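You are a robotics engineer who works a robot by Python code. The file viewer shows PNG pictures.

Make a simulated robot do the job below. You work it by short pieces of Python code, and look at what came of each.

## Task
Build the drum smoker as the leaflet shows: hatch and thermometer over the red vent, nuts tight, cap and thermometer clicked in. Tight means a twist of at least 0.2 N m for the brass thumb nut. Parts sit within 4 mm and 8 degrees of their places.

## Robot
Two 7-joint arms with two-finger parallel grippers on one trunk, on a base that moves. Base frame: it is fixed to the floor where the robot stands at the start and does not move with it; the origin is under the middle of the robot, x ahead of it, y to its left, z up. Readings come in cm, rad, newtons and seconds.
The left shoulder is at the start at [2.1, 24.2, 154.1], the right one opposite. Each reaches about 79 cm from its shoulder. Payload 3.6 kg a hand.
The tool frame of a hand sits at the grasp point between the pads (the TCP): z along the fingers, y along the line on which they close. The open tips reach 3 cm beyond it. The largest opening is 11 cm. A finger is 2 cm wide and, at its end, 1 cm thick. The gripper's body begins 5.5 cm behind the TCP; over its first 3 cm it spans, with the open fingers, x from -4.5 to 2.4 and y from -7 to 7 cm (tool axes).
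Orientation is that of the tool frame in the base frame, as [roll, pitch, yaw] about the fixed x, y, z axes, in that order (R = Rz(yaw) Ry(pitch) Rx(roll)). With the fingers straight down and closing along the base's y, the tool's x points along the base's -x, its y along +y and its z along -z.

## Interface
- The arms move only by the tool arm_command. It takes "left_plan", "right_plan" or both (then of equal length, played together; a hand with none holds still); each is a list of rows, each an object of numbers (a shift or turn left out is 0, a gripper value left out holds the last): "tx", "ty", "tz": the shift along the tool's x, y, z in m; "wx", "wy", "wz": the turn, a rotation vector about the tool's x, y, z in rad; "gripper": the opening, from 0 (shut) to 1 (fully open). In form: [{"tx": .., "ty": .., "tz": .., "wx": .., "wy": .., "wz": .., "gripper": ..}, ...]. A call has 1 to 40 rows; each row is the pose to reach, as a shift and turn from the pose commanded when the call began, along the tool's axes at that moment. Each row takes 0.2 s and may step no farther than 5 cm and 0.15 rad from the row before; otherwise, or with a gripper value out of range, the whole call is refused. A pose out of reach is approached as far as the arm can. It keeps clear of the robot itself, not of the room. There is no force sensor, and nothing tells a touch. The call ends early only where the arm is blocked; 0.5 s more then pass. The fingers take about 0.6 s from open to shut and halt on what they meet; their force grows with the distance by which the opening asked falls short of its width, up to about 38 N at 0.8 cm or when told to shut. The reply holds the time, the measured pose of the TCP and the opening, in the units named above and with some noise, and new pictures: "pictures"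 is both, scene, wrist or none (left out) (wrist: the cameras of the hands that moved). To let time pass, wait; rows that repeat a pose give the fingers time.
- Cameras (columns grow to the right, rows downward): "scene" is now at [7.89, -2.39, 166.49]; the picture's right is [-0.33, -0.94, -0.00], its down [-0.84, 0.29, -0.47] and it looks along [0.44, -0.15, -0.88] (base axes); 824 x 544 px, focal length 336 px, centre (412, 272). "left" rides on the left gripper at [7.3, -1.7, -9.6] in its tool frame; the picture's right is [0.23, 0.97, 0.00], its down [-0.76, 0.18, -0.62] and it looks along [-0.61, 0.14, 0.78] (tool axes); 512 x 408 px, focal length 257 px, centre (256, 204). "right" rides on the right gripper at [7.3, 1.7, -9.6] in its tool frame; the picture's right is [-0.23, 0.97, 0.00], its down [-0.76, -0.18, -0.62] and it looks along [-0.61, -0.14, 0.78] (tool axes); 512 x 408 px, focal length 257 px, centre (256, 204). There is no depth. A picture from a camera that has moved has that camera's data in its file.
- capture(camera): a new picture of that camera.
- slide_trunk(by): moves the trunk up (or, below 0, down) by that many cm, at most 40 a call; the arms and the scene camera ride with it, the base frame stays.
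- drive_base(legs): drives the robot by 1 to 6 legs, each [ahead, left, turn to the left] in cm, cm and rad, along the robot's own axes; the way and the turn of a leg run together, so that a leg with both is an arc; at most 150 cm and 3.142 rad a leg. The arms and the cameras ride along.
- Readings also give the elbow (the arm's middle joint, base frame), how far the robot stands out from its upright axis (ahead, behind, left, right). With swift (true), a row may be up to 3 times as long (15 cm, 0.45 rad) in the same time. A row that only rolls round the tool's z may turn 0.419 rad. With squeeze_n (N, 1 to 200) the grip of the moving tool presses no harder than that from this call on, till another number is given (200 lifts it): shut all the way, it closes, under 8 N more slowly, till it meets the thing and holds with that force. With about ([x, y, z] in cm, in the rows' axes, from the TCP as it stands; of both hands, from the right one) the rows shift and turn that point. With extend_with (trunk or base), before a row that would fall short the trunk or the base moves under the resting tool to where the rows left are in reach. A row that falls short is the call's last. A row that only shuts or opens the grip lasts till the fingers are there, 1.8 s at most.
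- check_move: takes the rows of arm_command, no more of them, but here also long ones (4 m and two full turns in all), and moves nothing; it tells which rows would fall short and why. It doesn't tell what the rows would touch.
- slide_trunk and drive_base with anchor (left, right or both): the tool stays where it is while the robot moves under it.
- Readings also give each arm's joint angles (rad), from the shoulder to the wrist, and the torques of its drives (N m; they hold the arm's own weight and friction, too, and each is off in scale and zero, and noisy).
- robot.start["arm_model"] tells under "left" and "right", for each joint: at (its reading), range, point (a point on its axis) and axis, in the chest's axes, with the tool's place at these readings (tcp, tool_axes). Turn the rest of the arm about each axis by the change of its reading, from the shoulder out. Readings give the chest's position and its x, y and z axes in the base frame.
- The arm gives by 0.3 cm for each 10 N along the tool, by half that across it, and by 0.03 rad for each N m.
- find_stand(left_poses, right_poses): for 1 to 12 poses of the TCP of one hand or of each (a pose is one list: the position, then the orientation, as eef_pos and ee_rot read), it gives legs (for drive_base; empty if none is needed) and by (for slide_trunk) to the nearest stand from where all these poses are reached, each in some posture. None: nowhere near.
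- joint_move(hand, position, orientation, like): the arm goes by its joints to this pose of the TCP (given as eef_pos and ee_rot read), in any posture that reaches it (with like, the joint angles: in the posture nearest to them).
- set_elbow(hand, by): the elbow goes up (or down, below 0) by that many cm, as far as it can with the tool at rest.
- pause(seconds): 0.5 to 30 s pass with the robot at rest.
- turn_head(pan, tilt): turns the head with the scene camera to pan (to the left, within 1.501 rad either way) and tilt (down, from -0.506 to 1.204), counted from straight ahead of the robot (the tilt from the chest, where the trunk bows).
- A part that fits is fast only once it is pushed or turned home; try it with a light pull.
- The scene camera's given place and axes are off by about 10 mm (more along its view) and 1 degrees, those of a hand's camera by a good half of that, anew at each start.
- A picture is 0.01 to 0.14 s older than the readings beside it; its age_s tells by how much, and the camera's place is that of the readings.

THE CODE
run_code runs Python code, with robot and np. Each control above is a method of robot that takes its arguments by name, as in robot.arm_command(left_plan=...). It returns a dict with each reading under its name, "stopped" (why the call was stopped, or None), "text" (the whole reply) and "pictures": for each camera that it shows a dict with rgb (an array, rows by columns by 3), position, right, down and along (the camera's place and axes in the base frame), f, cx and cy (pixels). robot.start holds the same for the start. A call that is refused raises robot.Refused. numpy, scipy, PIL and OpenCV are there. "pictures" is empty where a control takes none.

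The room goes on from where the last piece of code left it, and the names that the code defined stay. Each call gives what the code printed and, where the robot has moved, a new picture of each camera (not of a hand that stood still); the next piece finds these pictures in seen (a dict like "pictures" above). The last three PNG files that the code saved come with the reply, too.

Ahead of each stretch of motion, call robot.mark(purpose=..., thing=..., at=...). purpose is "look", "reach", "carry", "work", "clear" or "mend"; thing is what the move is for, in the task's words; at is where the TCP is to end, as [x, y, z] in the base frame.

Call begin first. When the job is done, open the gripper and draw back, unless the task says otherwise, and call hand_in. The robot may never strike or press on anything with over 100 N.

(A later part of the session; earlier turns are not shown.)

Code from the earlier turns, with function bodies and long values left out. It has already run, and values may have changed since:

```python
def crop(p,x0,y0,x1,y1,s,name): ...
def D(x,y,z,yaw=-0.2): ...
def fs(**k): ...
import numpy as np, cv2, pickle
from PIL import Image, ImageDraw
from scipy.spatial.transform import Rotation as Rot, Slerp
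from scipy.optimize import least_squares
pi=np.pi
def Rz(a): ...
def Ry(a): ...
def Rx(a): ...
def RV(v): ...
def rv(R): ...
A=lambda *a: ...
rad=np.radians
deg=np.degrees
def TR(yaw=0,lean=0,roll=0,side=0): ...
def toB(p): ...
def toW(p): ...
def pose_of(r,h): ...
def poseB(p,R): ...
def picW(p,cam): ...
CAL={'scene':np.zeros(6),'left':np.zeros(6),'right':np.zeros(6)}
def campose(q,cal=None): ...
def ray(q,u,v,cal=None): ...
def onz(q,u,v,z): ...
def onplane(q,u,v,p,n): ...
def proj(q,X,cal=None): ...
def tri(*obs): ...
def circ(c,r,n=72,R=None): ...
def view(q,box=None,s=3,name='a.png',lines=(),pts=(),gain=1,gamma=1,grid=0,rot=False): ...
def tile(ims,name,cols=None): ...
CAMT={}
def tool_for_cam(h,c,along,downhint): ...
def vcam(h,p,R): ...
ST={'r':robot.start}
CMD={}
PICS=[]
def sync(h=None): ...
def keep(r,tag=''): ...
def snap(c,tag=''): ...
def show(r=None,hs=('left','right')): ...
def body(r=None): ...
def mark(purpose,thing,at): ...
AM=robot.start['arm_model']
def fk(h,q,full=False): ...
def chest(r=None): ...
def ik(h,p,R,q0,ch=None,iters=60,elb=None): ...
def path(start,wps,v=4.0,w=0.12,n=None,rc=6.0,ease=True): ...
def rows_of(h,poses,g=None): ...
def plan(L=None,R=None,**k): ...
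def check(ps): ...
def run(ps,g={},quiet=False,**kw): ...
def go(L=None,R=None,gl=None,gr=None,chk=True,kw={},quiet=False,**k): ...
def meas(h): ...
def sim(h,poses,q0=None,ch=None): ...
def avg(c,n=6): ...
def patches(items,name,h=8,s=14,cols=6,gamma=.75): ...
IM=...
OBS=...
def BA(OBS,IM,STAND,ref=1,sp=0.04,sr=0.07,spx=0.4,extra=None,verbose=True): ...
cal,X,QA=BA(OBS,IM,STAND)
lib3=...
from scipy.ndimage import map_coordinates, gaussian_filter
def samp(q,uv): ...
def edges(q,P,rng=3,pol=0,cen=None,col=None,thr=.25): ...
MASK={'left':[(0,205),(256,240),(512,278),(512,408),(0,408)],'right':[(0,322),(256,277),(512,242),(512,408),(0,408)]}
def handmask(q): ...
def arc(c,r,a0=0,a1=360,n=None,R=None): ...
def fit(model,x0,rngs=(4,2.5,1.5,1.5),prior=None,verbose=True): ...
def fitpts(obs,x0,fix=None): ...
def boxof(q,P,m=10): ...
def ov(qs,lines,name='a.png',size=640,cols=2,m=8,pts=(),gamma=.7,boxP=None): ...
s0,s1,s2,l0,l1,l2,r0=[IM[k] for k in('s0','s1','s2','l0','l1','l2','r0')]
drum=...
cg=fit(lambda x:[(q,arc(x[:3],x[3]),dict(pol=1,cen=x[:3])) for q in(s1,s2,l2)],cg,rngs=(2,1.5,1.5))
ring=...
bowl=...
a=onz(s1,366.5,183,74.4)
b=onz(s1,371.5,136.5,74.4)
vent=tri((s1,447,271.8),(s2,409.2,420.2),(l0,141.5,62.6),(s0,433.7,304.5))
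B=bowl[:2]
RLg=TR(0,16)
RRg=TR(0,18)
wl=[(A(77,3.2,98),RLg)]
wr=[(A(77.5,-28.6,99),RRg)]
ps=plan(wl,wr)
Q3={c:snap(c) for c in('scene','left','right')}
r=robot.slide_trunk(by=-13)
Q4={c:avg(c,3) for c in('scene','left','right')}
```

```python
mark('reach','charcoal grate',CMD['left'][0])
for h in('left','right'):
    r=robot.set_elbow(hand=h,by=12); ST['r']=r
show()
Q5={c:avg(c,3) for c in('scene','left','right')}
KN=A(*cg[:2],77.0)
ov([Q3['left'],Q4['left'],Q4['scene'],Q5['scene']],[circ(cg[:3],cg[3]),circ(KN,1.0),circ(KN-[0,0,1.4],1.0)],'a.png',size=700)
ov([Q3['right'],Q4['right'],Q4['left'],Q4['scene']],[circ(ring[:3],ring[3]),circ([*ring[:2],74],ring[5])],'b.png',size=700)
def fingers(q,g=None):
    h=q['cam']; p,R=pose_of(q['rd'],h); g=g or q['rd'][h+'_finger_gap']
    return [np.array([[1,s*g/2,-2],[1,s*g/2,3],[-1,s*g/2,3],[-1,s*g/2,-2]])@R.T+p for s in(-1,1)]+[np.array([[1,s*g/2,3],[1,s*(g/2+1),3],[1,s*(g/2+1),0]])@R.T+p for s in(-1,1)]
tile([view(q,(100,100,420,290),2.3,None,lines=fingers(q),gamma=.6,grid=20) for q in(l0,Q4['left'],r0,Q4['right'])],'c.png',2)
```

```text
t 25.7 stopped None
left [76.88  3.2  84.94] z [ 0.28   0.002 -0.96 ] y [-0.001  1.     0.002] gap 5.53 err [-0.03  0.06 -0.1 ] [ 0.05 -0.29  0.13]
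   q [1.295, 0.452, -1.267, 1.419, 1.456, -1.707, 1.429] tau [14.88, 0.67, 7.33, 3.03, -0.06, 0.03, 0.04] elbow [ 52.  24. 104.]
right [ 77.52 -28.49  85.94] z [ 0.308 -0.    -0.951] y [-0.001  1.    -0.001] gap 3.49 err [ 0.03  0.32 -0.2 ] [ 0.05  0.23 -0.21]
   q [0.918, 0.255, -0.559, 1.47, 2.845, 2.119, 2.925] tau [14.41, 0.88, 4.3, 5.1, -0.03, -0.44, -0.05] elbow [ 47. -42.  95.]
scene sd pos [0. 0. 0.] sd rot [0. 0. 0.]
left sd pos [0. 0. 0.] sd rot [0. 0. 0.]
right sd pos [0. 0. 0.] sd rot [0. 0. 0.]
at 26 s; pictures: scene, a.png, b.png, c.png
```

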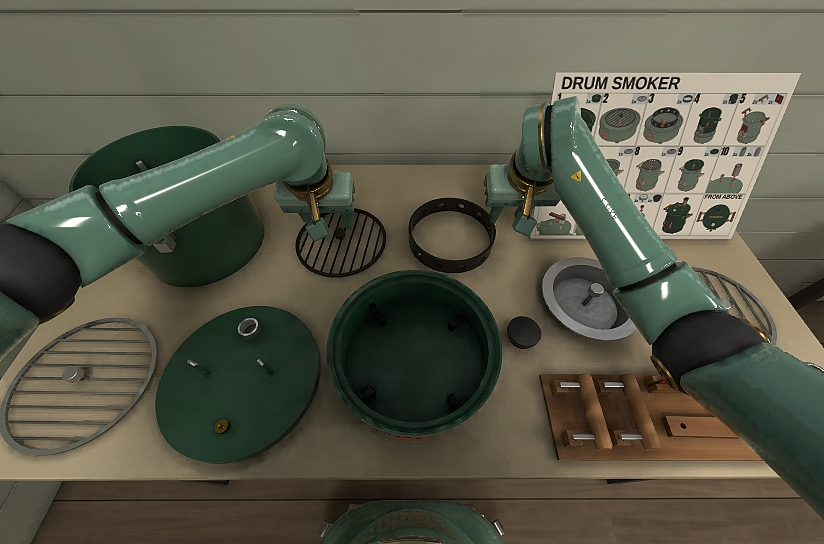

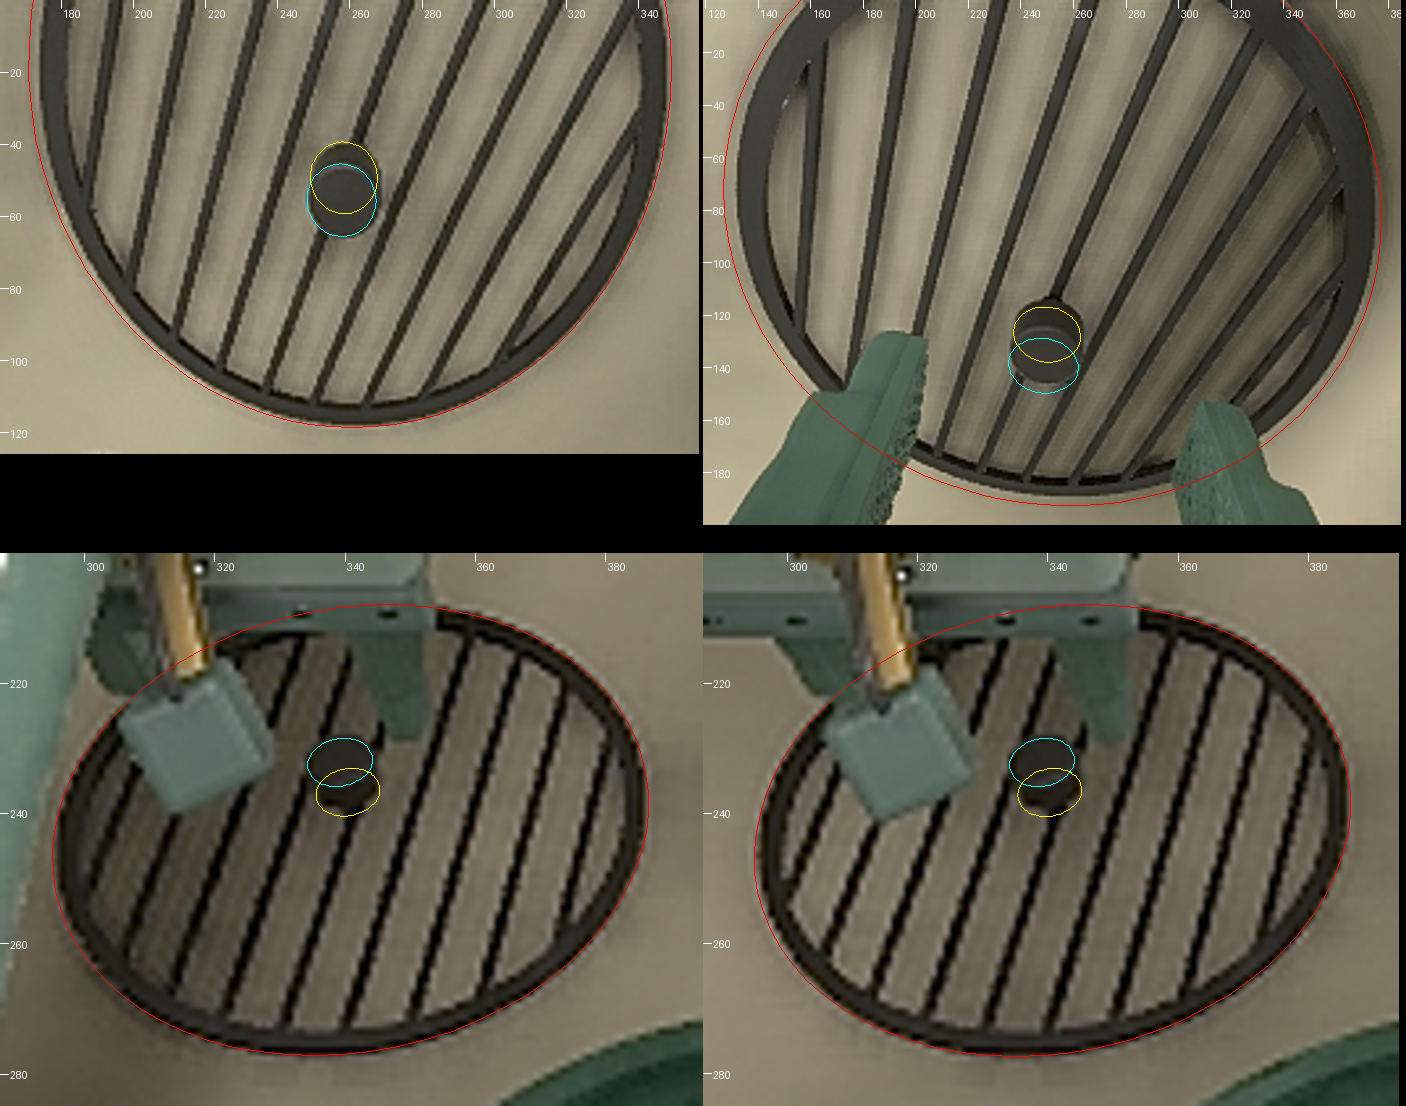

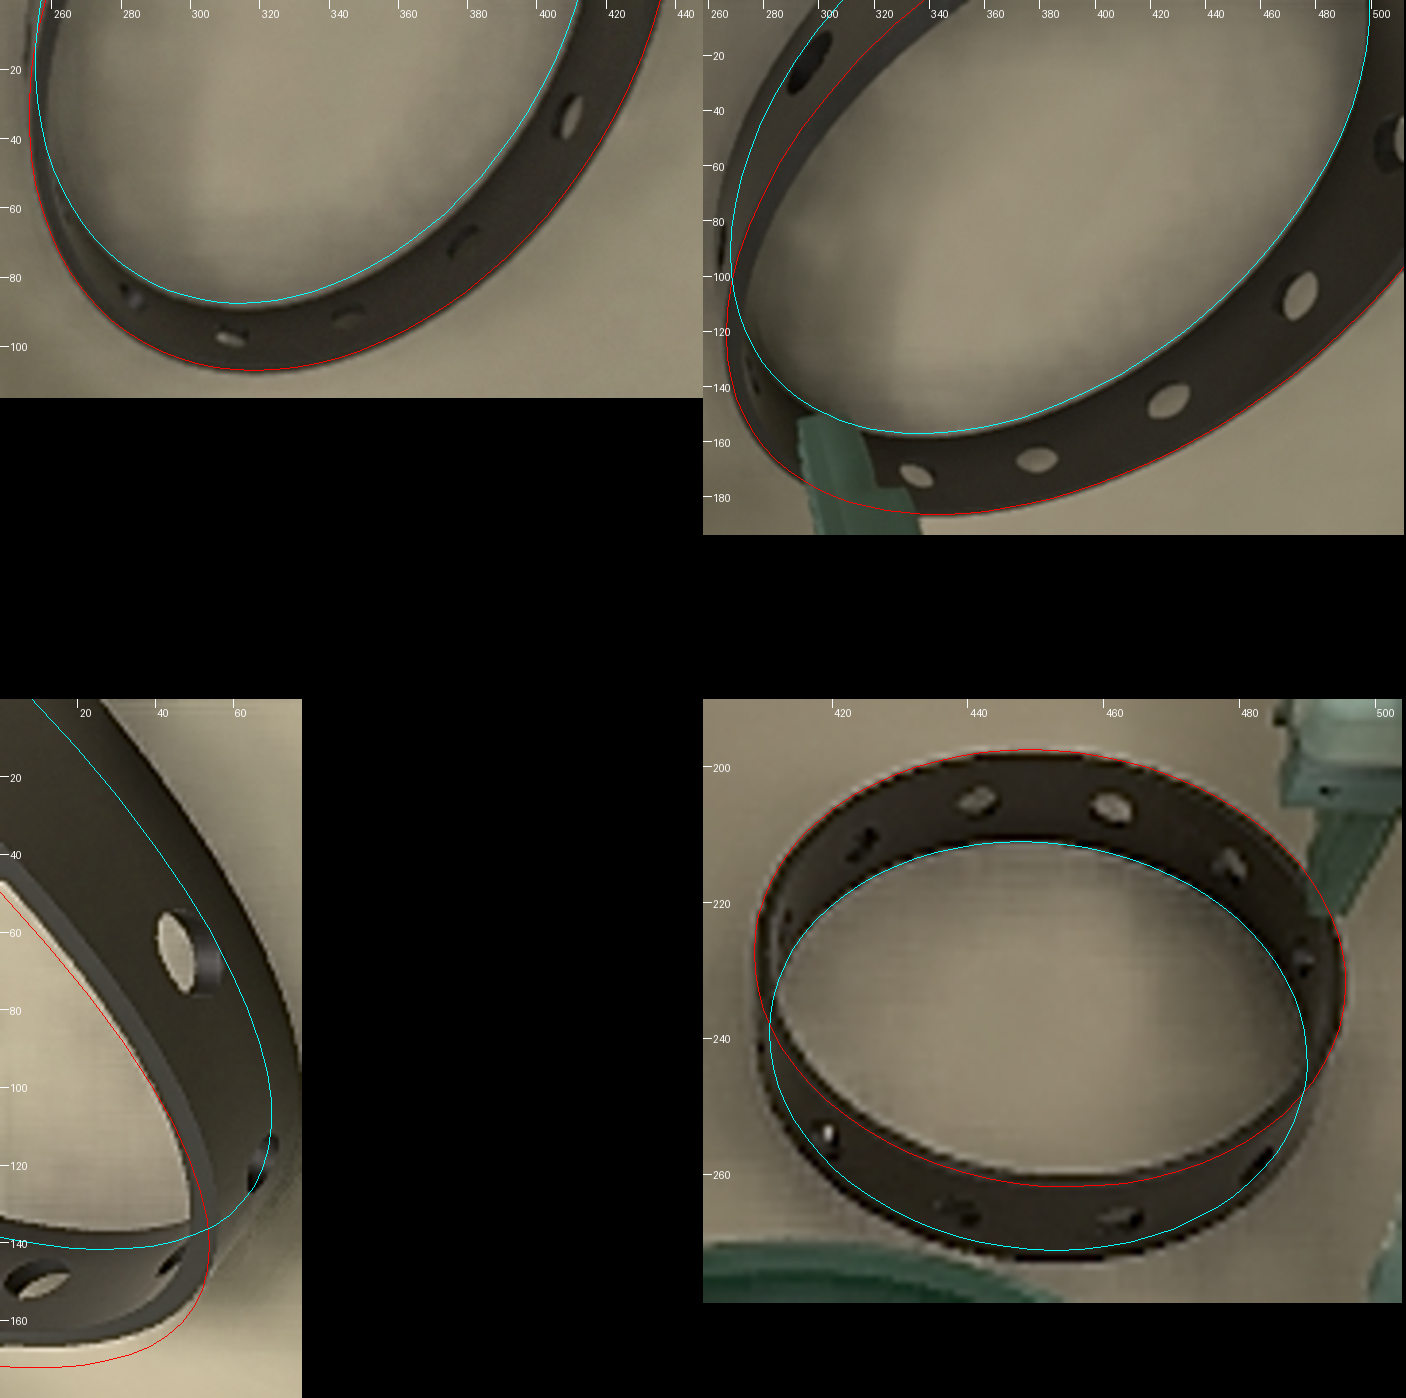

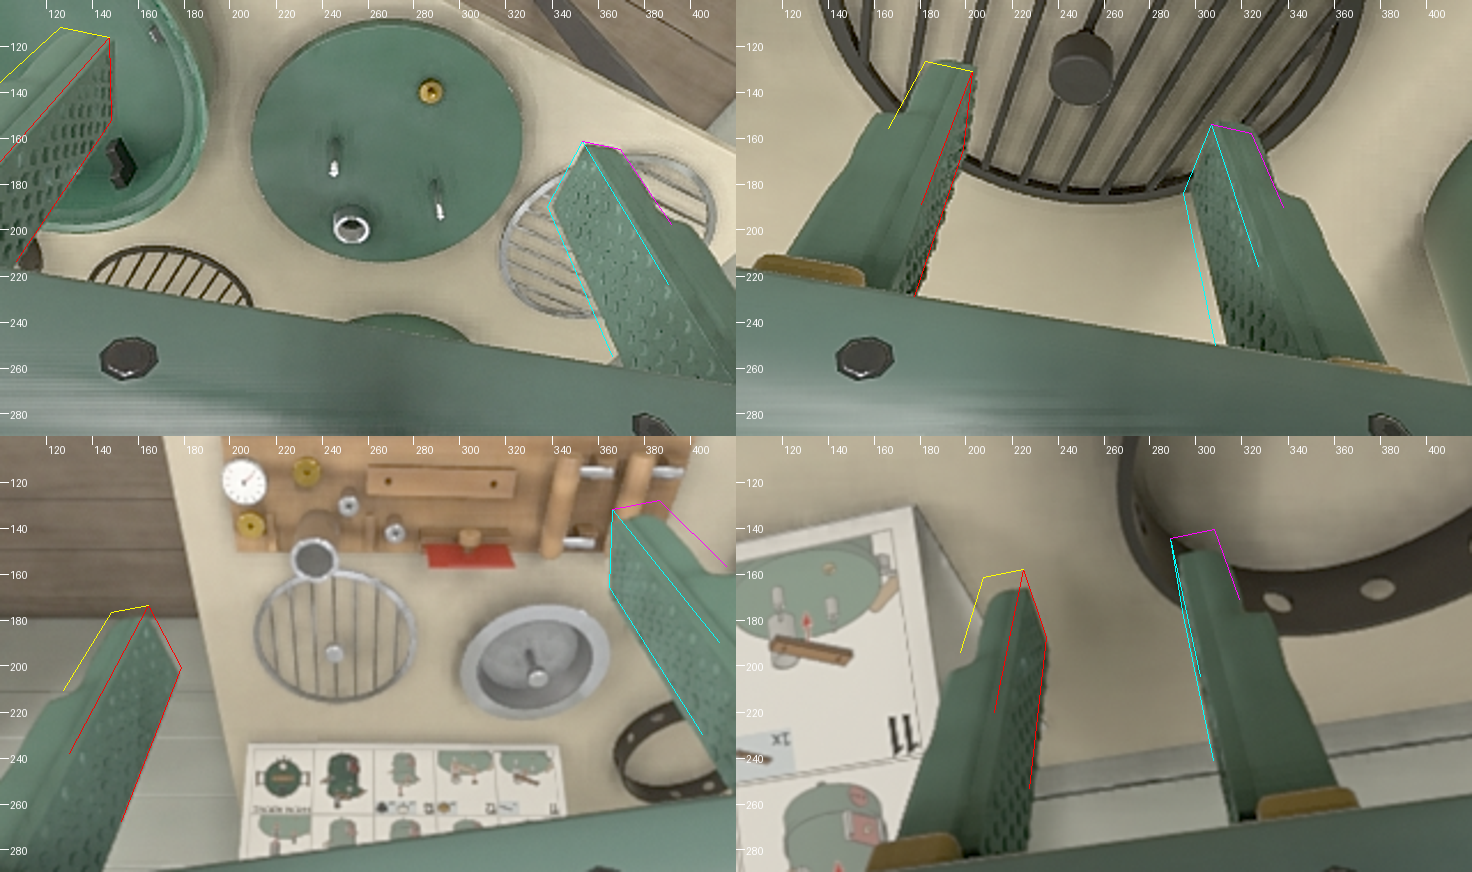

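```python
lib4=r'''
def wrap(a): return (np.asarray(a)+pi)%(2*pi)-pi
def _sub2(w1,w2,p,q):
    """angles with Rot(w1,a)Rot(w2,b)p=q (two solutions)"""
    c=w1@w2; al=(c*(w2@p)-w1@q)/(c*c-1); be=(c*(w1@q)-w2@p)/(c*c-1); n=np.cross(w1,w2)
    g2=(p@p-al*al-be*be-2*al*be*c)/(n@n)
    if g2<0: return []
    out=[]
    for s in(1,-1):
        z=al*w1+be*w2+s*np.sqrt(g2)*n; out.append((_sub1(w1,z,q),_sub1(w2,p,z)))
    return out
def _sub1(w,p,q):
    p=p-w*(w@p); q=q-w*(w@q); return np.arctan2(w@np.cross(p,q),p@q)
def iks(h,p,R,sw,ch=None):
    """all solutions for swivel sw (deg; 0 = elbow down, + = outward)"""
    c,Rc=ch or chest(); m=AM[h]; P=np.array(m['point']); ax=np.array(m['axis']); ax/=np.linalg.norm(ax,axis=1)[:,None]; at=np.array(m['at'])
    Rt0=np.array(m['tool_axes']).T; S,E0,W0=P[1],P[3],P[5]
    pc=Rc.T@(np.asarray(p,float)-c); Rr=Rc.T@R; Wr=pc-Rr[:,2]*19.0
    l1=np.linalg.norm(E0-S); l2=np.linalg.norm(W0-E0); d=np.linalg.norm(Wr-S)
    if d>l1+l2-.05: return []
    u=(Wr-S)/d; dn=Rc.T@A(0,0,-1); dn=dn-u*(u@dn); dn/=np.linalg.norm(dn); o=np.cross(u,dn)*(1 if h=='left' else -1)
    a=(l1*l1-l2*l2+d*d)/(2*d); E=S+u*a+np.sqrt(l1*l1-a*a)*(dn*np.cos(rad(sw))+o*np.sin(rad(sw)))
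    lo,hi=np.array(m['range']).T; out=[]
    for a1,a2 in _sub2(ax[0],ax[1],(E0-S)/l1,(E-S)/l1):
        R2=RV(ax[0]*a1)@RV(ax[1]*a2)
        for a3,a4 in _sub2(ax[2],ax[3],(W0-E0)/l2,R2.T@(Wr-E)/l2):
            R4=R2@RV(ax[2]*a3)@RV(ax[3]*a4)
            q4=wrap(at[:4]+[a1,a2,a3,a4])
            if not(0<q4[3]) or abs(q4[1])>2.6 or q4[0]<-1.3 or q4[1]<-.8: continue
            Rw=R4.T@Rr@Rt0.T
            for a5,a6 in _sub2(ax[4],ax[5],ax[6],Rw@ax[6]):
                R6=RV(ax[4]*a5)@RV(ax[5]*a6); a7=rv(R6.T@Rw)@ax[6]
                q=np.r_[q4,wrap(at[4:]+[a5,a6,a7])]
                out.append((q,min((q-lo).min(),(hi-q).min()),c+Rc@E))
    return out
def postures(h,p,R,sws=(0,30,50,70,90),ch=None):
    for sw in sws:
        for q,mg,E in iks(h,p,R,sw,ch):
            if abs(q[1])<1.6: print('  sw',sw,q.round(2),'margin %.2f'%mg,'elbow',E.round(0))
def swivel(h,r=None):
    r=r or ST['r']; c,Rc=chest(r); P,Rt,pts,ax=fk(h,r[h+'_joint angles'],True); S,E,Wr=[c+Rc@pts[i] for i in(1,3,5)]
    u=(Wr-S)/np.linalg.norm(Wr-S); dn=A(0,0,-1); dn=dn-u*(u@dn); dn/=np.linalg.norm(dn); o=np.cross(u,dn)*(1 if h=='left' else -1)
    return deg(np.arctan2((E-S)@o,(E-S)@dn))
'''
open('lib4.py','w').write(lib4); exec(lib4)
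print(swivel('left'),swivel('right'))
print('R now');postures('right',*CMD['right'])
print('R bowl');postures('right',A(54,-20.3,83),TR(0,18))
print('R bowl lean0');postures('right',A(54,-20.3,83),TR(0,0))
print('L now');postures('left',*CMD['left'])
print('L bowl');postures('left',A(54,-12,83),TR(0,16))
IM.update(l3=Q3['left'],r3=Q3['right'],s3=Q3['scene'],l4=Q4['left'],r4=Q4['right'],s4=Q4['scene'],s5=Q5['scene'],l5=Q5['left'],r5=Q5['right'])
it=[]
for k,uvs in dict(l0=[(149,117),(148,153),(353,163),(340,190)],l4=[(204,128),(200,163),(307,153),(298,181)],r0=[(366,141),(365,167),(164,180),(178,203)],r4=[(293,152),(226,167),(235,194)]).items():
    for uv in uvs: it.append((k,IM[k],*uv))
patches(it,'a.png',h=12,s=10,cols=6,gamma=.55)
```

```text
71.06333953791744 32.10647878126531
R now
  sw 0 [ 0.88 -0.19 -0.08  1.38  0.65 -2.24  0.91] margin 0.22 elbow [ 45. -33.  92.]
  sw 0 [ 0.88 -0.19 -0.08  1.38  2.2   2.24  2.45] margin 0.22 elbow [ 45. -33.  92.]
  sw 30 [ 0.98  0.1  -0.51  1.34  1.05 -2.14  1.21] margin 0.50 elbow [ 47. -41.  95.]
  sw 30 [ 0.98  0.1  -0.51  1.34  2.71  2.14  2.88] margin 0.12 elbow [ 47. -41.  95.]
  sw 50 [ 1.11  0.25 -0.84  1.31  1.24 -1.95  1.32] margin 0.65 elbow [ 49. -46.  98.]
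  sw 50 [ 1.11  0.25 -0.84  1.31  3.1   1.95 -3.09] margin -0.24 elbow [ 49. -46.  98.]
  sw 70 [ 1.29  0.35 -1.2   1.29  1.39 -1.71  1.38] margin 0.75 elbow [ 51. -49. 104.]
  sw 70 [ 1.29  0.35 -1.2   1.29 -2.8   1.72 -2.81] margin 0.07 elbow [ 51. -49. 104.]
  sw 90 [ 1.51  0.38 -1.6   1.28  1.54 -1.44  1.4 ] margin 0.78 elbow [ 52. -50. 110.]
  sw 90 [ 1.51  0.38 -1.6   1.28 -2.43  1.44 -2.57] margin 0.43 elbow [ 52. -50. 110.]
R bowl
  sw 0 [ 0.27 -0.16 -0.62  2.11  0.85 -2.68  1.6 ] margin 0.18 elbow [ 28. -33.  85.]
  sw 0 [ 0.27 -0.16 -0.62  2.11  1.72  2.68  2.48] margin 0.18 elbow [ 28. -33.  85.]
  sw 30 [ 0.56  0.15 -0.93  2.09  1.27 -2.66  2.12] margin 0.20 elbow [ 37. -43.  88.]
  sw 30 [ 0.56  0.15 -0.93  2.09  2.19  2.66  3.04] margin -0.03 elbow [ 37. -43.  88.]
  sw 50 [ 0.82  0.3  -1.21  2.07  1.35 -2.41  2.25] margin 0.44 elbow [ 43. -47.  93.]
  sw 50 [ 0.82  0.3  -1.21  2.07  2.66  2.41 -2.72] margin 0.20 elbow [ 43. -47.  93.]
  sw 70 [ 1.12  0.36 -1.52  2.06  1.38 -2.1   2.33] margin 0.45 elbow [ 48. -49.  99.]
  sw 70 [ 1.12  0.36 -1.52  2.06  3.08  2.1  -2.25] margin -0.22 elbow [ 48. -49.  99.]
  sw 90 [ 1.44  0.33 -1.84  2.06  1.38 -1.78  2.41] margin 0.46 elbow [ 52. -48. 107.]
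  sw 90 [ 1.44  0.33 -1.84  2.06 -2.87  1.78 -1.84] margin -0.01 elbow [ 52. -48. 107.]
R bowl lean0
  sw 50 [ 0.89  0.26 -1.1   1.91  1.8  -2.51  2.29] margin 0.35 elbow [ 44. -46.  94.]
  sw 50 [ 0.89  0.26 -1.1   1.91  2.95  2.52 -2.84] margin -0.08 elbow [ 44. -46.  94.]
  sw 70 [ 1.16  0.34 -1.42  1.89  1.73 -2.07  2.18] margin 0.62 elbow [ 49. -49. 100.]
  sw 70 [ 1.16  0.34 -1.42  1.89 -2.81  2.07 -2.36] margin 0.05 elbow [ 49. -49. 100.]
  sw 90 [ 1.46  0.34 -1.76  1.89  1.73 -1.67  2.12] margin 0.62 elbow [ 52. -49. 108.]
  sw 90 [ 1.46  0.34 -1.76  1.89 -2.42  1.67 -2.04] margin 0.44 elbow [ 52. -49. 108.]
L now
  sw 0 [ 0.84 -0.07 -0.18  1.39  0.8  -2.23  0.98] margin 0.33 elbow [45.  9. 92.]
  sw 0 [ 0.84 -0.07 -0.18  1.39  2.35  2.23  2.53] margin 0.33 elbow [45.  9. 92.]
  sw 30 [ 0.94  0.2  -0.59  1.41  1.16 -2.14  1.27] margin 0.60 elbow [48. 17. 95.]
  sw 30 [ 0.94  0.2  -0.59  1.41  2.83  2.14  2.94] margin 0.04 elbow [48. 17. 95.]
  sw 50 [ 1.07  0.34 -0.89  1.41  1.31 -1.96  1.37] margin 0.74 elbow [50. 21. 98.]
  sw 50 [ 1.07  0.34 -0.89  1.41 -3.11  1.96 -3.05] margin -0.25 elbow [50. 21. 98.]
  sw 70 [ 1.25  0.43 -1.22  1.4   1.42 -1.73  1.42] margin 0.83 elbow [ 51.  24. 103.]
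  sw 70 [ 1.25  0.43 -1.22  1.4  -2.78  1.73 -2.78] margin 0.08 elbow [ 51.  24. 103.]
  sw 90 [ 1.45  0.45 -1.58  1.39  1.52 -1.47  1.44] margin 0.85 elbow [ 53.  25. 109.]
  sw 90 [ 1.45  0.45 -1.58  1.39 -2.47  1.47 -2.55] margin 0.39 elbow [ 53.  25. 109.]
L bowl
  sw 0 [ 0.34 -0.16 -0.79  2.    0.96 -2.74  1.86] margin 0.13 elbow [32.  6. 86.]
  sw 0 [ 0.34 -0.16 -0.79  2.    1.74  2.74  2.64] margin 0.13 elbow [32.  6. 86.]
  sw 30 [ 0.66  0.07 -1.09  2.    1.39 -2.71  2.34] margin 0.15 elbow [41. 13. 89.]
  sw 30 [ 0.66  0.07 -1.09  2.    2.22  2.71 -3.11] margin -0.11 elbow [41. 13. 89.]
  sw 50 [ 0.9   0.17 -1.34  1.99  1.44 -2.43  2.42] margin 0.43 elbow [47. 16. 94.]
  sw 50 [ 0.9   0.17 -1.34  1.99  2.71  2.43 -2.59] margin 0.15 elbow [47. 16. 94.]
  sw 70 [ 1.17  0.19 -1.6   1.98  1.44 -2.12  2.45] margin 0.54 elbow [ 52.  17. 100.]
  sw 70 [ 1.17  0.19 -1.6   1.98  3.13  2.12 -2.14] margin -0.27 elbow [ 52.  17. 100.]
  sw 90 [ 1.43  0.15 -1.87  1.96  1.43 -1.79  2.48] margin 0.52 elbow [ 55.  16. 108.]
  sw 90 [ 1.43  0.15 -1.87  1.96 -2.82  1.79 -1.78] margin 0.04 elbow [ 55.  16. 108.]
at 26 s; pictures: a.png
```

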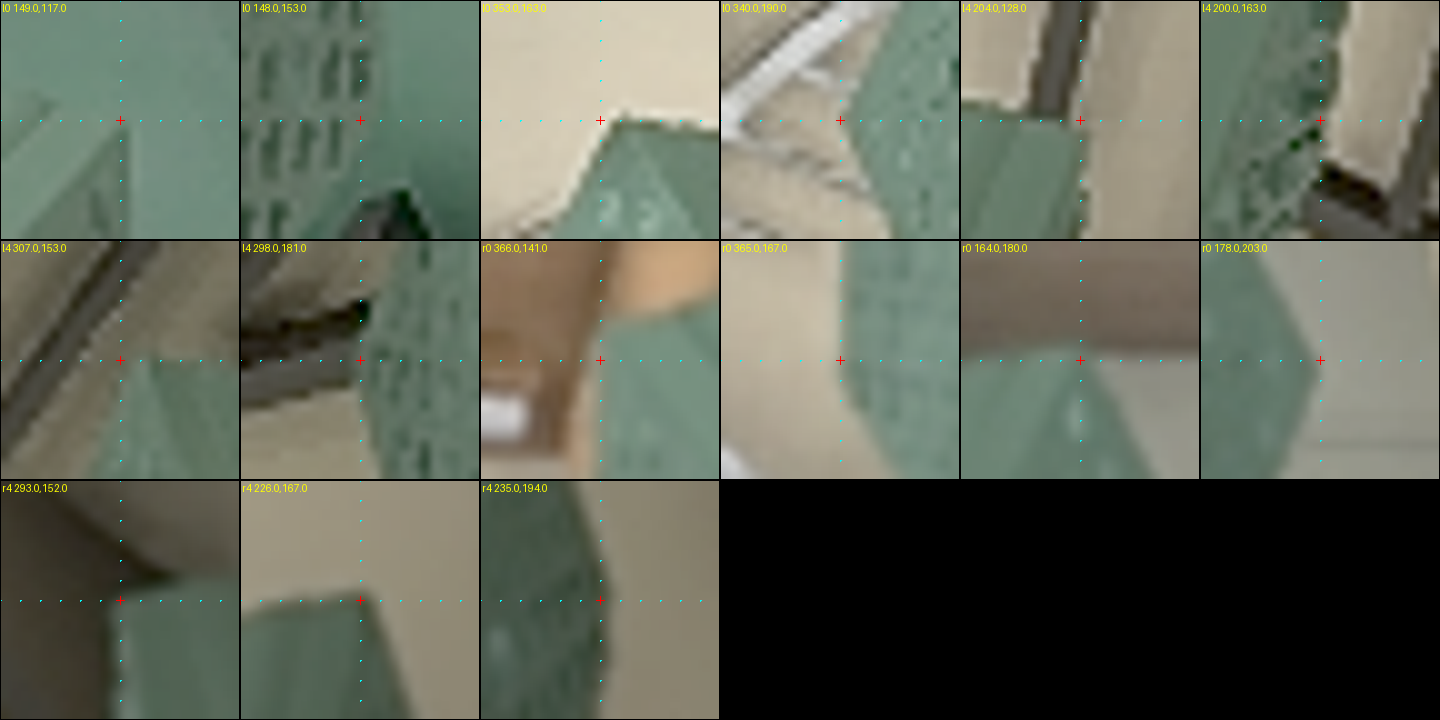

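```python
X['knob']=A(80.95,3.2,76.9)
for a in(-108,-78,-48,-18,12,42,72,102): X['h%d'%a]=A(ring[0]+8.55*np.cos(rad(a)),ring[1]+8.55*np.sin(rad(a)),75.8)
want={'knob':['l3','l4','s4'],'h-18':['r3','r4','s4','s2','s1'],'h12':['r4','s4','s2','s1'],'h-48':['r3','r4','s4','s1'],'h42':['r3','r4','l4','s4'],'lfBL':['r3','r4','s5'],
'brass':['s5'],'holeL':['s4'],'holeR':['s4'],'spA':['s4'],'spB':['s4'],'nutA':['s4'],'pank':['s4'],'g2k':['s4'],'lfBR':['s4'],'lfTL':['s4'],'bdFL':['s5'],'studR':['s5'],'studL':['s5']}
it=[(n+':'+k,IM[k],*np.round(proj(IM[k],X[n]),0)) for n,ks in want.items() for k in ks]
it=[i for i in it if 0<i[2]<824 and 0<i[3]<544]
patches(it[:20],'a.png',h=14,s=10,cols=5,gamma=.6)
patches(it[20:],'b.png',h=10,s=13,cols=5,gamma=.7)
```

```text
at 26 s; pictures: a.png, b.png
```

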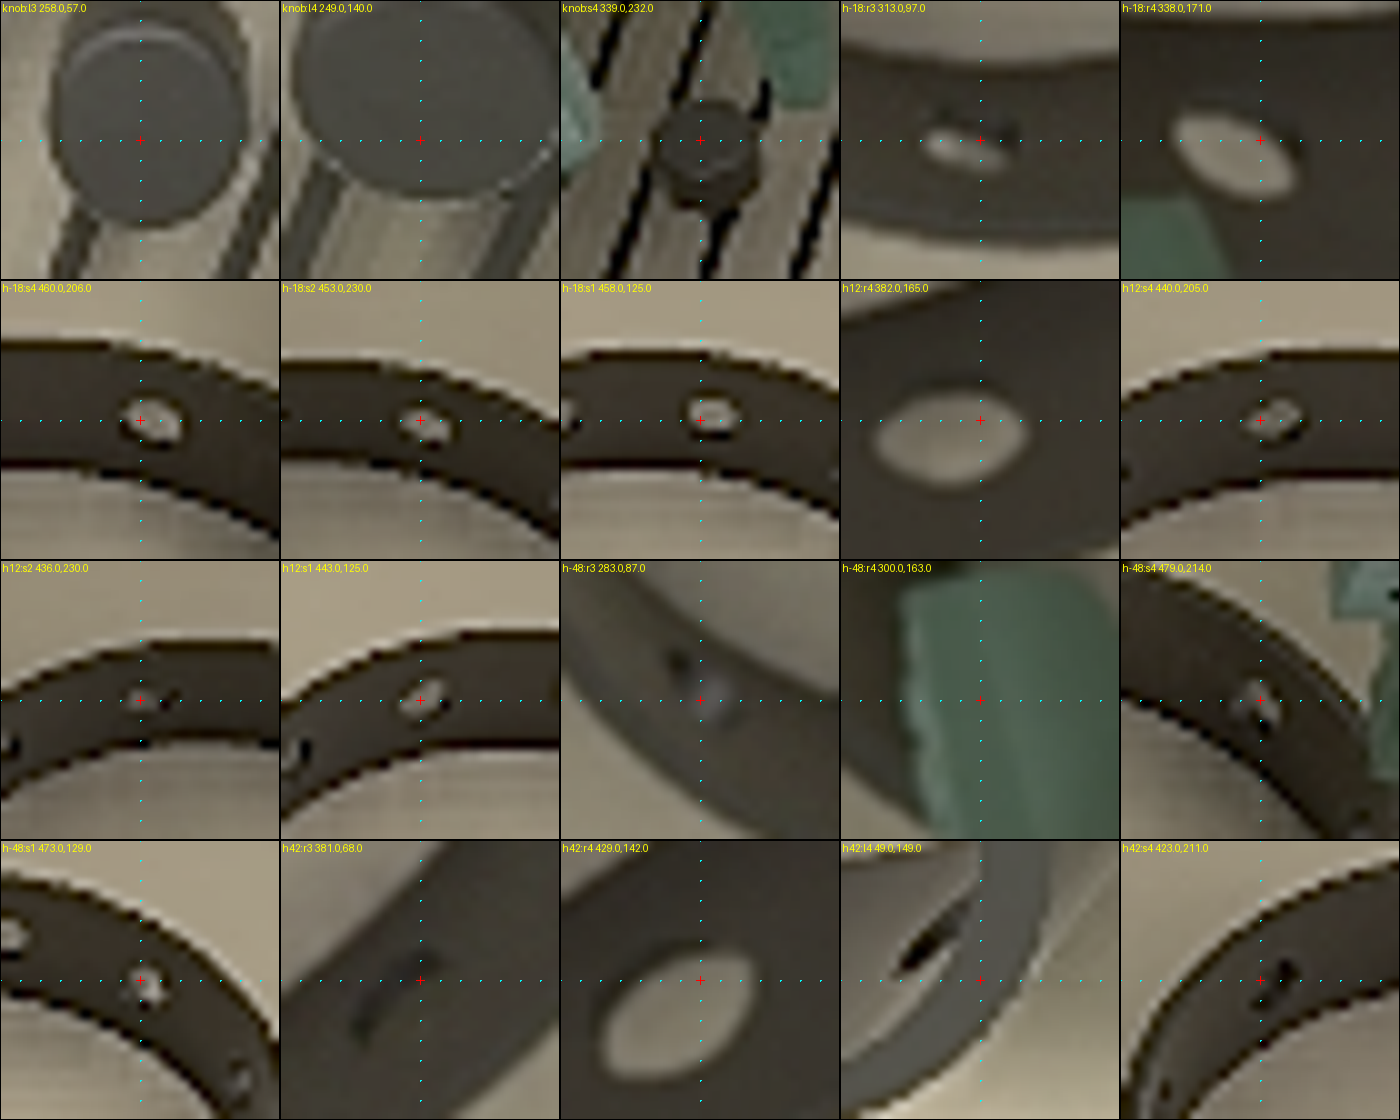

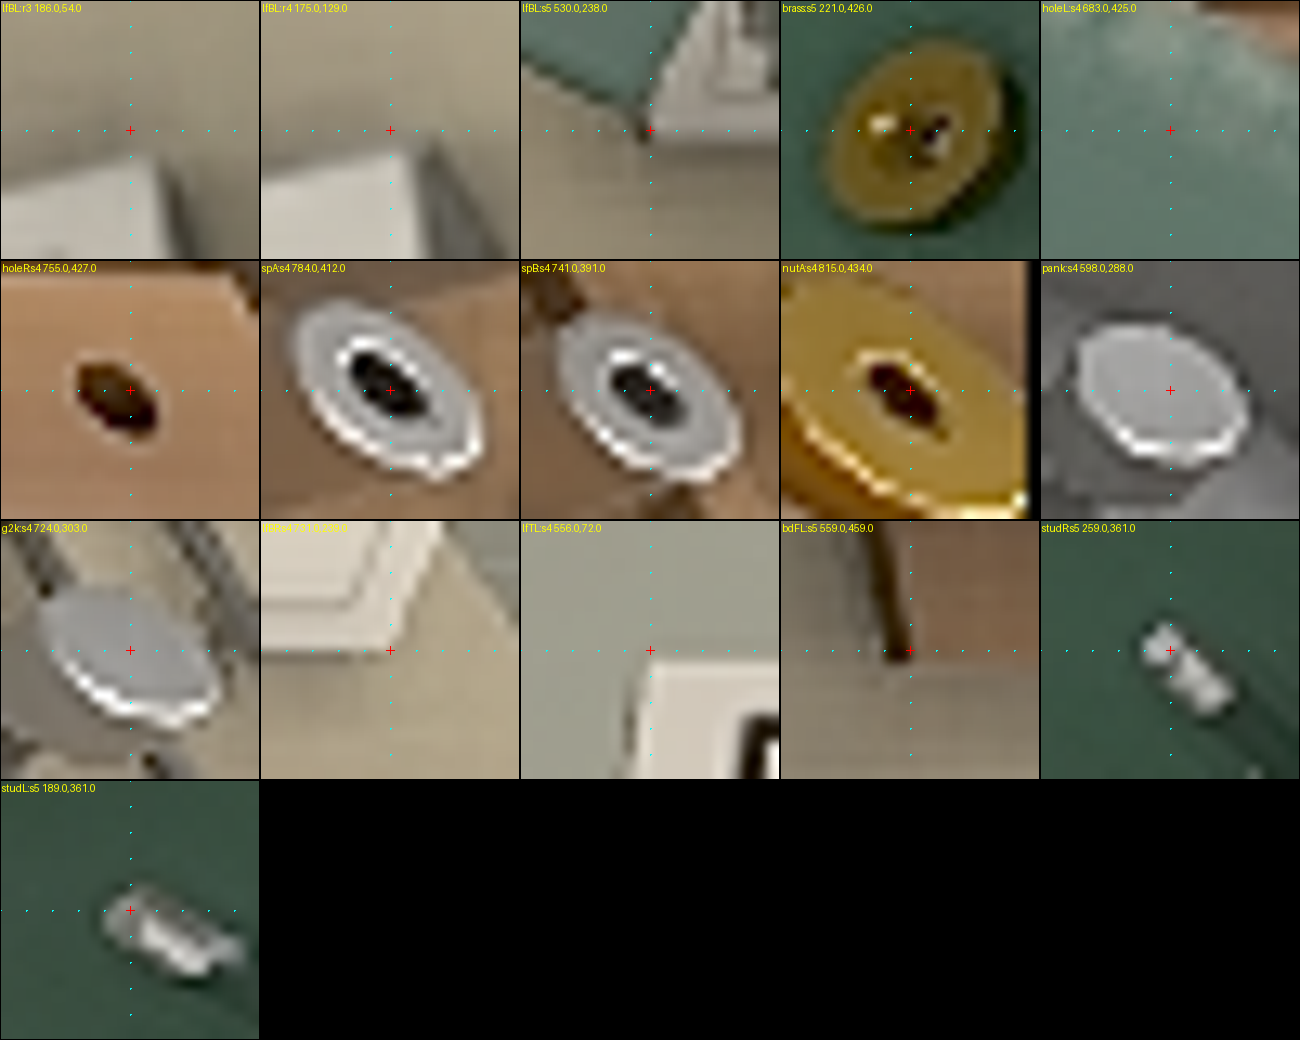

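```python
def add(n,**k): OBS.setdefault(n,{}).update(k)
add('knob',l3=(258.7,55.6),l4=(250.2,135.3),s4=(339.6,231.8),s2=(351.7,254.2),s1=(368.2,151.6))
add('h-18',r3=(311.5,98),r4=(335.4,172.5),s4=(461.3,206.1),s2=(453.7,230.5),s1=(459.2,124.5))
add('h12',r4=(379.1,166.8),s4=(441.3,204.8),s1=(443.3,124.7))
add('h42',r4=(426.8,145.5),r3=(378.6,69.5),s4=(424.4,211.4))
add('lfBL',r3=(187.7,55.8),r4=(176.5,130.3),s5=(529.6,238.7))
add('brass',s5=(221.1,426.1)); add('holeR',s4=(754,427.7)); add('spA',s4=(783.8,411.8)); add('spB',s4=(740.8,391.4)); add('nutA',s4=(814.5,434.3))
add('pank',s4=(597.4,288.2)); add('g2k',s4=(724,303.4)); add('lfBR',s4=(731,239.2)); add('lfTL',s4=(556,72.7)); add('bdFL',s5=(559.2,459.6)); add('studR',s5=(258.2,360.6)); add('studL',s5=(188.3,361.2))
FO=[('left',11.0,1,-1,149.8,117.5),('left',11.,-1,-1,148.8,151.5),('left',11.,1,1,354.7,162.7),('left',11.,-1,1,340.3,189.5),('left',5.52,1,-1,203.8,128.2),('left',5.52,1,1,309.4,153),('left',5.52,-1,1,297.7,182),
('right',11.,1,1,366,138),('right',11.,-1,1,364.8,168),('right',11.,1,-1,165,179.3),('right',11.,-1,-1,177.8,203.5),('right',3.5,1,1,292.2,151.5),('right',3.5,1,-1,226.8,166.3),('right',3.5,-1,-1,236,194.5)]
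# exact nominal mount from the readings
for h in('left','right'):
    qs=[q for q in PICS if q['cam']==h]; T=[(R.T@(q['p0']-p),R.T@q['R0']) for q in qs for p,R in[pose_of(q['rd'],h)]]
    print(h,np.mean([t[0] for t in T],0),np.std([t[0] for t in T],0)); CAMT[h]=(np.mean([t[0] for t in T],0),Rot.from_matrix([t[1] for t in T]).mean().as_matrix())
def fres(cal,w,zt,dy=0): return np.concatenate([proj(vcam(h,np.zeros(3),np.eye(3)),A(sx*w,sy*(g/2+dy),zt),cal)-A(u,v) for h,g,sx,sy,u,v in FO])
FW=[0.87,3.0,0.]
def extra(cal,X): return np.r_[fres(cal,*FW)/.7,(np.linalg.norm(X['studR']-X['studL'])-10)/.03,(np.linalg.norm(X['holeR']-X['holeL'])-10)/.03,(X['studR'][2]-X['studL'][2])/.02,(X['holeR'][2]-X['holeL'][2])/.02,(X['nutA'][2]-X['nutB'][2])/.02,(X['spA'][2]-X['spB'][2])/.02,(X['lfBL'][2]-X['lfBR'][2])/.02]
STAND={k:(0 if k[1] in'01' else 1) for k in IM}
for i in range(3):
    cal,X,QA=BA(OBS,IM,STAND,extra=extra,verbose=i==2); CAL.update(cal)
    s=least_squares(lambda x:np.r_[fres(CAL,*x)/.7,(x[1]-3)/.05,x[2]/.03],FW); FW=list(s.x); print(FW)
print(fres(CAL,*FW).round(1))
```

```text
left [ 7.199 -1.696 -9.53 ] [0.113 0.062 0.065]
right [ 7.302  1.662 -9.504] [0.056 0.153 0.029]
[np.float64(0.9336089481009533), np.float64(2.9802495471201436), np.float64(0.003545424611692694)]
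[np.float64(0.9387985449676264), np.float64(2.9906994851370308), np.float64(0.018666032798484944)]
cost 76.08855545597898 n 169
scene [ 0.17 -0.01  1.54] [-0.33  0.13  0.22] sd [0.13 0.14 0.09] [0.1  0.09 0.08]
left [0.   0.53 0.44] [ 0.04  0.36 -0.  ] sd [0.04 0.04 0.05] [0.15 0.11 0.11]
right [-0.32 -0.28  0.07] [-0.11 -0.07 -0.24] sd [0.04 0.04 0.05] [0.14 0.12 0.1 ]
stand 0 [ 0.02 -0.11] 0.04 sd [0.06 0.1 ]
  brass [44.56 15.42 76.37] sd [0.07 0.06 0.12]
  studR [52.32 10.45 81.02] sd [0.06 0.06 0.1 ]
  studL [52.27 20.43 81.03] sd [0.07 0.06 0.1 ]
  FL [38.33 54.18 73.93] sd [0.13 0.23 0.28]
  lfBL [ 81.06 -36.23  74.49] sd [0.08 0.06 0.08]
  lfBR [ 80.81 -78.2   74.49] sd [0.13 0.14 0.08]
  lfTL [ 96.02 -36.34 100.47] sd [0.11 0.07 0.08]
  therm [ 43.35 -73.48  78.6 ] sd [0.12 0.15 0.19]
  nutA [ 43.34 -67.98  76.1 ] sd [0.1  0.13 0.15]
  nutB [ 48.67 -73.84  76.1 ] sd [0.12 0.14 0.15]
  holeL [ 44.58 -50.34  75.78] sd [0.09 0.11 0.13]
  holeR [ 44.28 -60.33  75.78] sd [0.09 0.11 0.13]
  spA [ 46.   -64.08  77.56] sd [0.09 0.12 0.13]
  spB [ 48.83 -59.61  77.56] sd [0.09 0.11 0.13]
  pank [ 65.48 -43.12  79.52] sd [0.12 0.1  0.15]
  g2k [ 64.07 -66.    76.74] sd [0.13 0.15 0.16]
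  bdFL [ 40.51 -32.04  74.42] sd [0.07 0.11 0.15]
  bdFR [ 40.37 -75.87  74.42] sd [0.12 0.17 0.22]
  knob [81.09  3.16 76.47] sd [0.16 0.05 0.22]
  h-18 [ 89.55 -22.56  75.61] sd [0.16 0.06 0.14]
  h12 [ 89.91 -18.15  75.64] sd [0.18 0.07 0.15]
  h42 [ 87.54 -14.44  75.96] sd [0.15 0.09 0.15]
{}
[np.float64(0.9420099555374897), np.float64(2.9979653043609185), np.float64(0.02862481656250903)]
[-1.4 -0.4  0.4 -0.3  0.8  0.1  0.5  0.4  0.9  1.3 -0.6 -0.5 -0.4 -0.9
 -0.1 -0.5 -0.1  1.  -1.  -0.7 -0.2  0.4 -0.   1.   0.6 -0.6  0.7 -1.6]
at 26 s; pictures: none, as the robot has not moved
```

```python
for h in('left','right'):
    for q in PICS:
        if q['cam']==h:
            p,R=pose_of(q['rd'],h); print(h,q['id'],q['rd']['time'],p.round(2),(R.T@(q['p0']-p)).round(2),deg(rv((R.T@q['R0'])@CAMT[h][1].T)).round(2))
r=robot.capture(camera='left'); print(r.keys(), r['text'])
l3,l4,l5,s4,s5,r3,r4,r5=[IM[k] for k in('l3','l4','l5','s4','s5','r3','r4','r5')]
cg=fit(lambda x:[(q,arc(x[:3],x[3]),dict(pol=1,cen=x[:3])) for q in(s2,s5,l3,l4,l5)],[80.8,3.2,74.3,9.3],rngs=(4,2,1.5,1.5))
kn=fit(lambda x:[(q,arc(x[:3],x[3],-80,80,n=16),dict(pol=1,cen=x[:3])) for q in(l3,l4,l5,s5)]+[(q,arc([*x[:2],x[4]],x[3],100,260,n=16),dict(pol=1,cen=[*x[:2],x[4]])) for q in(l3,l4,l5,s5)],[80.9,3.16,76.6,1.0,75.4],rngs=(2,1.5,1.5))
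ring=fit(lambda x:[(q,arc(x[:3],x[3],-80,80),dict(pol=1,cen=x[:3])) for q in(s2,s5,r3,r4,r5,l4)]+[(q,arc([*x[:2],x[4]],x[3],100,260),dict(pol=1,cen=[*x[:2],x[4]])) for q in(s2,)]+[(q,arc(x[:3],x[5],130,230),dict(pol=-1,cen=x[:3])) for q in(s2,s5,r4)]+[(q,arc([*x[:2],x[4]],x[5],-50,50),dict(pol=-1,cen=[*x[:2],x[4]])) for q in(s2,s5,r3,r4,r5)],[81.5,-19.7,77.4,8.75,73.9,8.35],rngs=(3,2,1.5,1.5))
ov([l3,l4,l5,s5],[circ(cg[:3],cg[3]),circ(kn[:3],kn[3]),circ([*kn[:2],kn[4]],kn[3])],'a.png',size=600)
```

```text
left 2 0.0 [ 34.65   3.77 111.9 ] [ 7.09 -1.7  -9.65] [ 0.01 -0.08  0.1 ]
left 4 8.7 [31.29 35.32 98.95] [ 7.35 -1.62 -9.54] [-0.03 -0.03 -0.07]
left 7 8.7 [31.29 35.32 98.95] [ 7.35 -1.62 -9.54] [-0.03 -0.03 -0.07]
left 11 14.6 [54.93 16.27 98.98] [ 7.28 -1.72 -9.52] [-0.06  0.    0.1 ]
left 14 20.1 [77.03  3.21 98.01] [ 7.16 -1.81 -9.55] [-0.06  0.02  0.03]
left 17 22.3 [76.92  3.13 85.04] [ 7.1  -1.72 -9.49] [ 0.    0.12 -0.12]
left 20 25.7 [76.88  3.2  84.94] [ 7.07 -1.69 -9.42] [ 0.18 -0.    0.02]
right 1 0.0 [ 31.16 -62.31 121.79] [ 7.37  1.56 -9.46] [0.17 0.07 0.07]
right 5 8.7 [ 67.53 -55.93  97.35] [ 7.34  1.85 -9.53] [-0.11 -0.04 -0.08]
right 8 8.7 [ 67.53 -55.93  97.35] [ 7.34  1.85 -9.53] [-0.11 -0.04 -0.08]
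right 12 14.6 [ 67.55 -55.39  97.27] [ 7.26  1.6  -9.52] [0.03 0.1  0.06]
right 15 20.1 [ 77.5  -28.81  99.  ] [ 7.24  1.71 -9.51] [-0.12 -0.07  0.04]
right 18 22.3 [ 77.49 -28.82  86.14] [ 7.22  1.66 -9.52] [0.03 0.02 0.06]
right 21 25.7 [ 77.52 -28.49  85.94] [ 7.35  1.39 -9.45] [ 0.11 -0.03 -0.07]
dict_keys(['stopped', 'text', 'taken', 'pictures']) taken
[81.173  3.179 73.94   9.5  ] sd [0.015 0.005 0.022 0.01 ] | [(90, 0.17), (83, 0.23), (57, 0.28), (53, 0.19), (55, 0.28)]
[81.183  3.166 76.345  1.061 75.087] sd [0.033 0.008 0.049 0.012 0.06 ] | [(16, 0.29), (16, 0.26), (16, 0.36), (12, 0.46), (15, 0.28), (15, 0.15), (16, 0.3), (16, 0.66)]
[ 81.494 -19.697  77.365   8.789  73.798   8.358] sd [0.016 0.008 0.014 0.011 0.03  0.014] | [(40, 0.07), (39, 0.09), (40, 0.24), (29, 0.17), (29, 1.5), (15, 1.2), (40, 0.05), (25, 0.1), (25, 0.14), (7, 0.13), (25, 0.16), (25, 0.14), (25, 0.52), (18, 0.28), (18, 1.33)]
at 26 s; pictures: a.png
```

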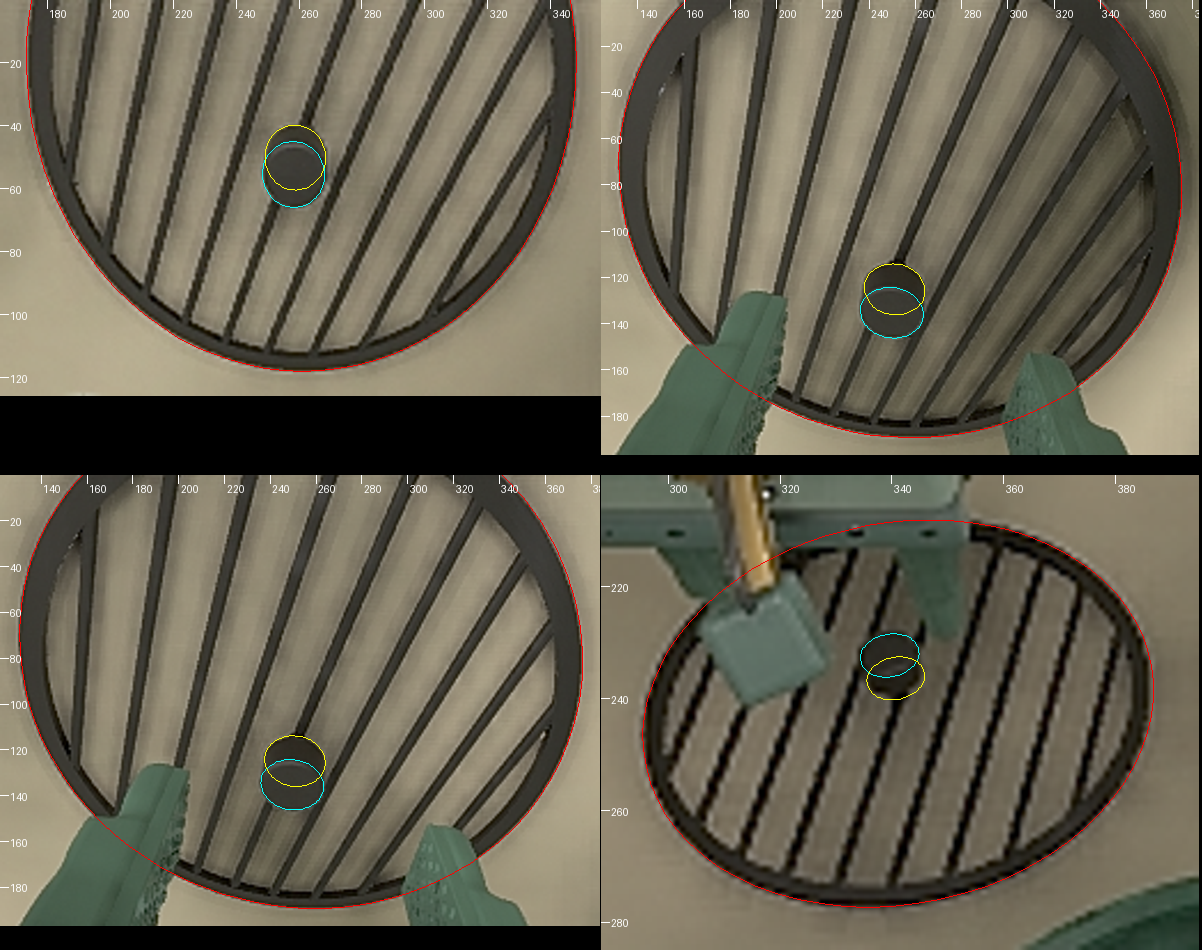

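```python
for h,sg in(('left',-1),('right',1)): CAMT[h]=(A(7.26,1.67*sg,-9.53),CAMT[h][1])
def fuse(q):
    h=q['cam']
    if h!='scene' and 'p_raw' not in q:
        p,R=pose_of(q['rd'],h); v=vcam(h,p,R); q['p_raw'],q['R_raw']=q['p0'],q['R0']
        q['p0']=(q['p0']+v['p0'])/2; q['R0']=Rot.from_matrix([q['R0'],v['R0']]).mean().as_matrix()
    return q
for q in PICS: fuse(q)
def avg(c,n=3):
    qs=[snap(c) for i in range(n)]; q=dict(qs[-1]); q['rgb']=np.mean([x['rgb'] for x in qs],0)
    del PICS[-n:]; q['id']=len(PICS); PICS.append(fuse(q)); return q
def look(*cs): return {c:avg(c) for c in (cs or ('scene','left','right'))}
def hand_of(q):
    """TCP pose that belongs to a hand picture"""
    R=q['R0']@CAMT[q['cam']][1].T; return q['p0']-R@CAMT[q['cam']][0],R
def grip(h,g,sq=None,n=1):
    kw={} if sq is None else dict(squeeze_n=sq)
    r=run({h:[CMD[h]]*n},{h:g},quiet=True,**kw); print(h,'gap',r[h+'_finger_gap'],'t',r['time'],'err',(meas(h)[0]-CMD[h][0]).round(2)); return r
Gcg=A(80.56,3.17,77.85)
wl=[(Gcg-RLg[:,2]*3,RLg),(Gcg,RLg)]; wr=[(A(66,-33,99),TR(0,25))]
ps=plan(wl,wr); print(check(ps),[len(p) for p in ps.values()])
mark('reach','charcoal grate',Gcg)
go(wl,wr,gl=0.4)
q=look('left')['left']; view(q,(130,60,380,260),4,'a.png',lines=[circ(kn[:3],kn[3])]+fingers(q),gamma=.7);
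```

```text
every row is in reach [6, 6]
t 27.5 stopped None
left [80.66  3.15 77.7 ] z [ 0.28   0.002 -0.96 ] y [-0.001  1.     0.002] gap 4.42 err [ 0.1  -0.02 -0.15] [ 0.09 -0.27  0.05]
   q [1.23, 0.3, -1.265, 1.04, 1.306, -1.452, 1.157] tau [15.69, 0.68, 5.53, 3.64, -0.19, 0.11, 0.03] elbow [ 52.  19. 101.]
right [ 65.94 -32.9   98.86] z [ 0.419  0.002 -0.908] y [0.003 1.    0.003] gap 3.49 err [-0.06  0.1  -0.14] [ 0.19  0.25 -0.18]
   q [0.922, 0.562, -0.511, 2.175, 2.569, 2.88, 2.656] tau [11.71, 2.88, 4.8, 2.36, -0.12, -0.29, 0.0] elbow [ 45. -51.  98.]
at 28 s; pictures: scene, right, left, a.png
```

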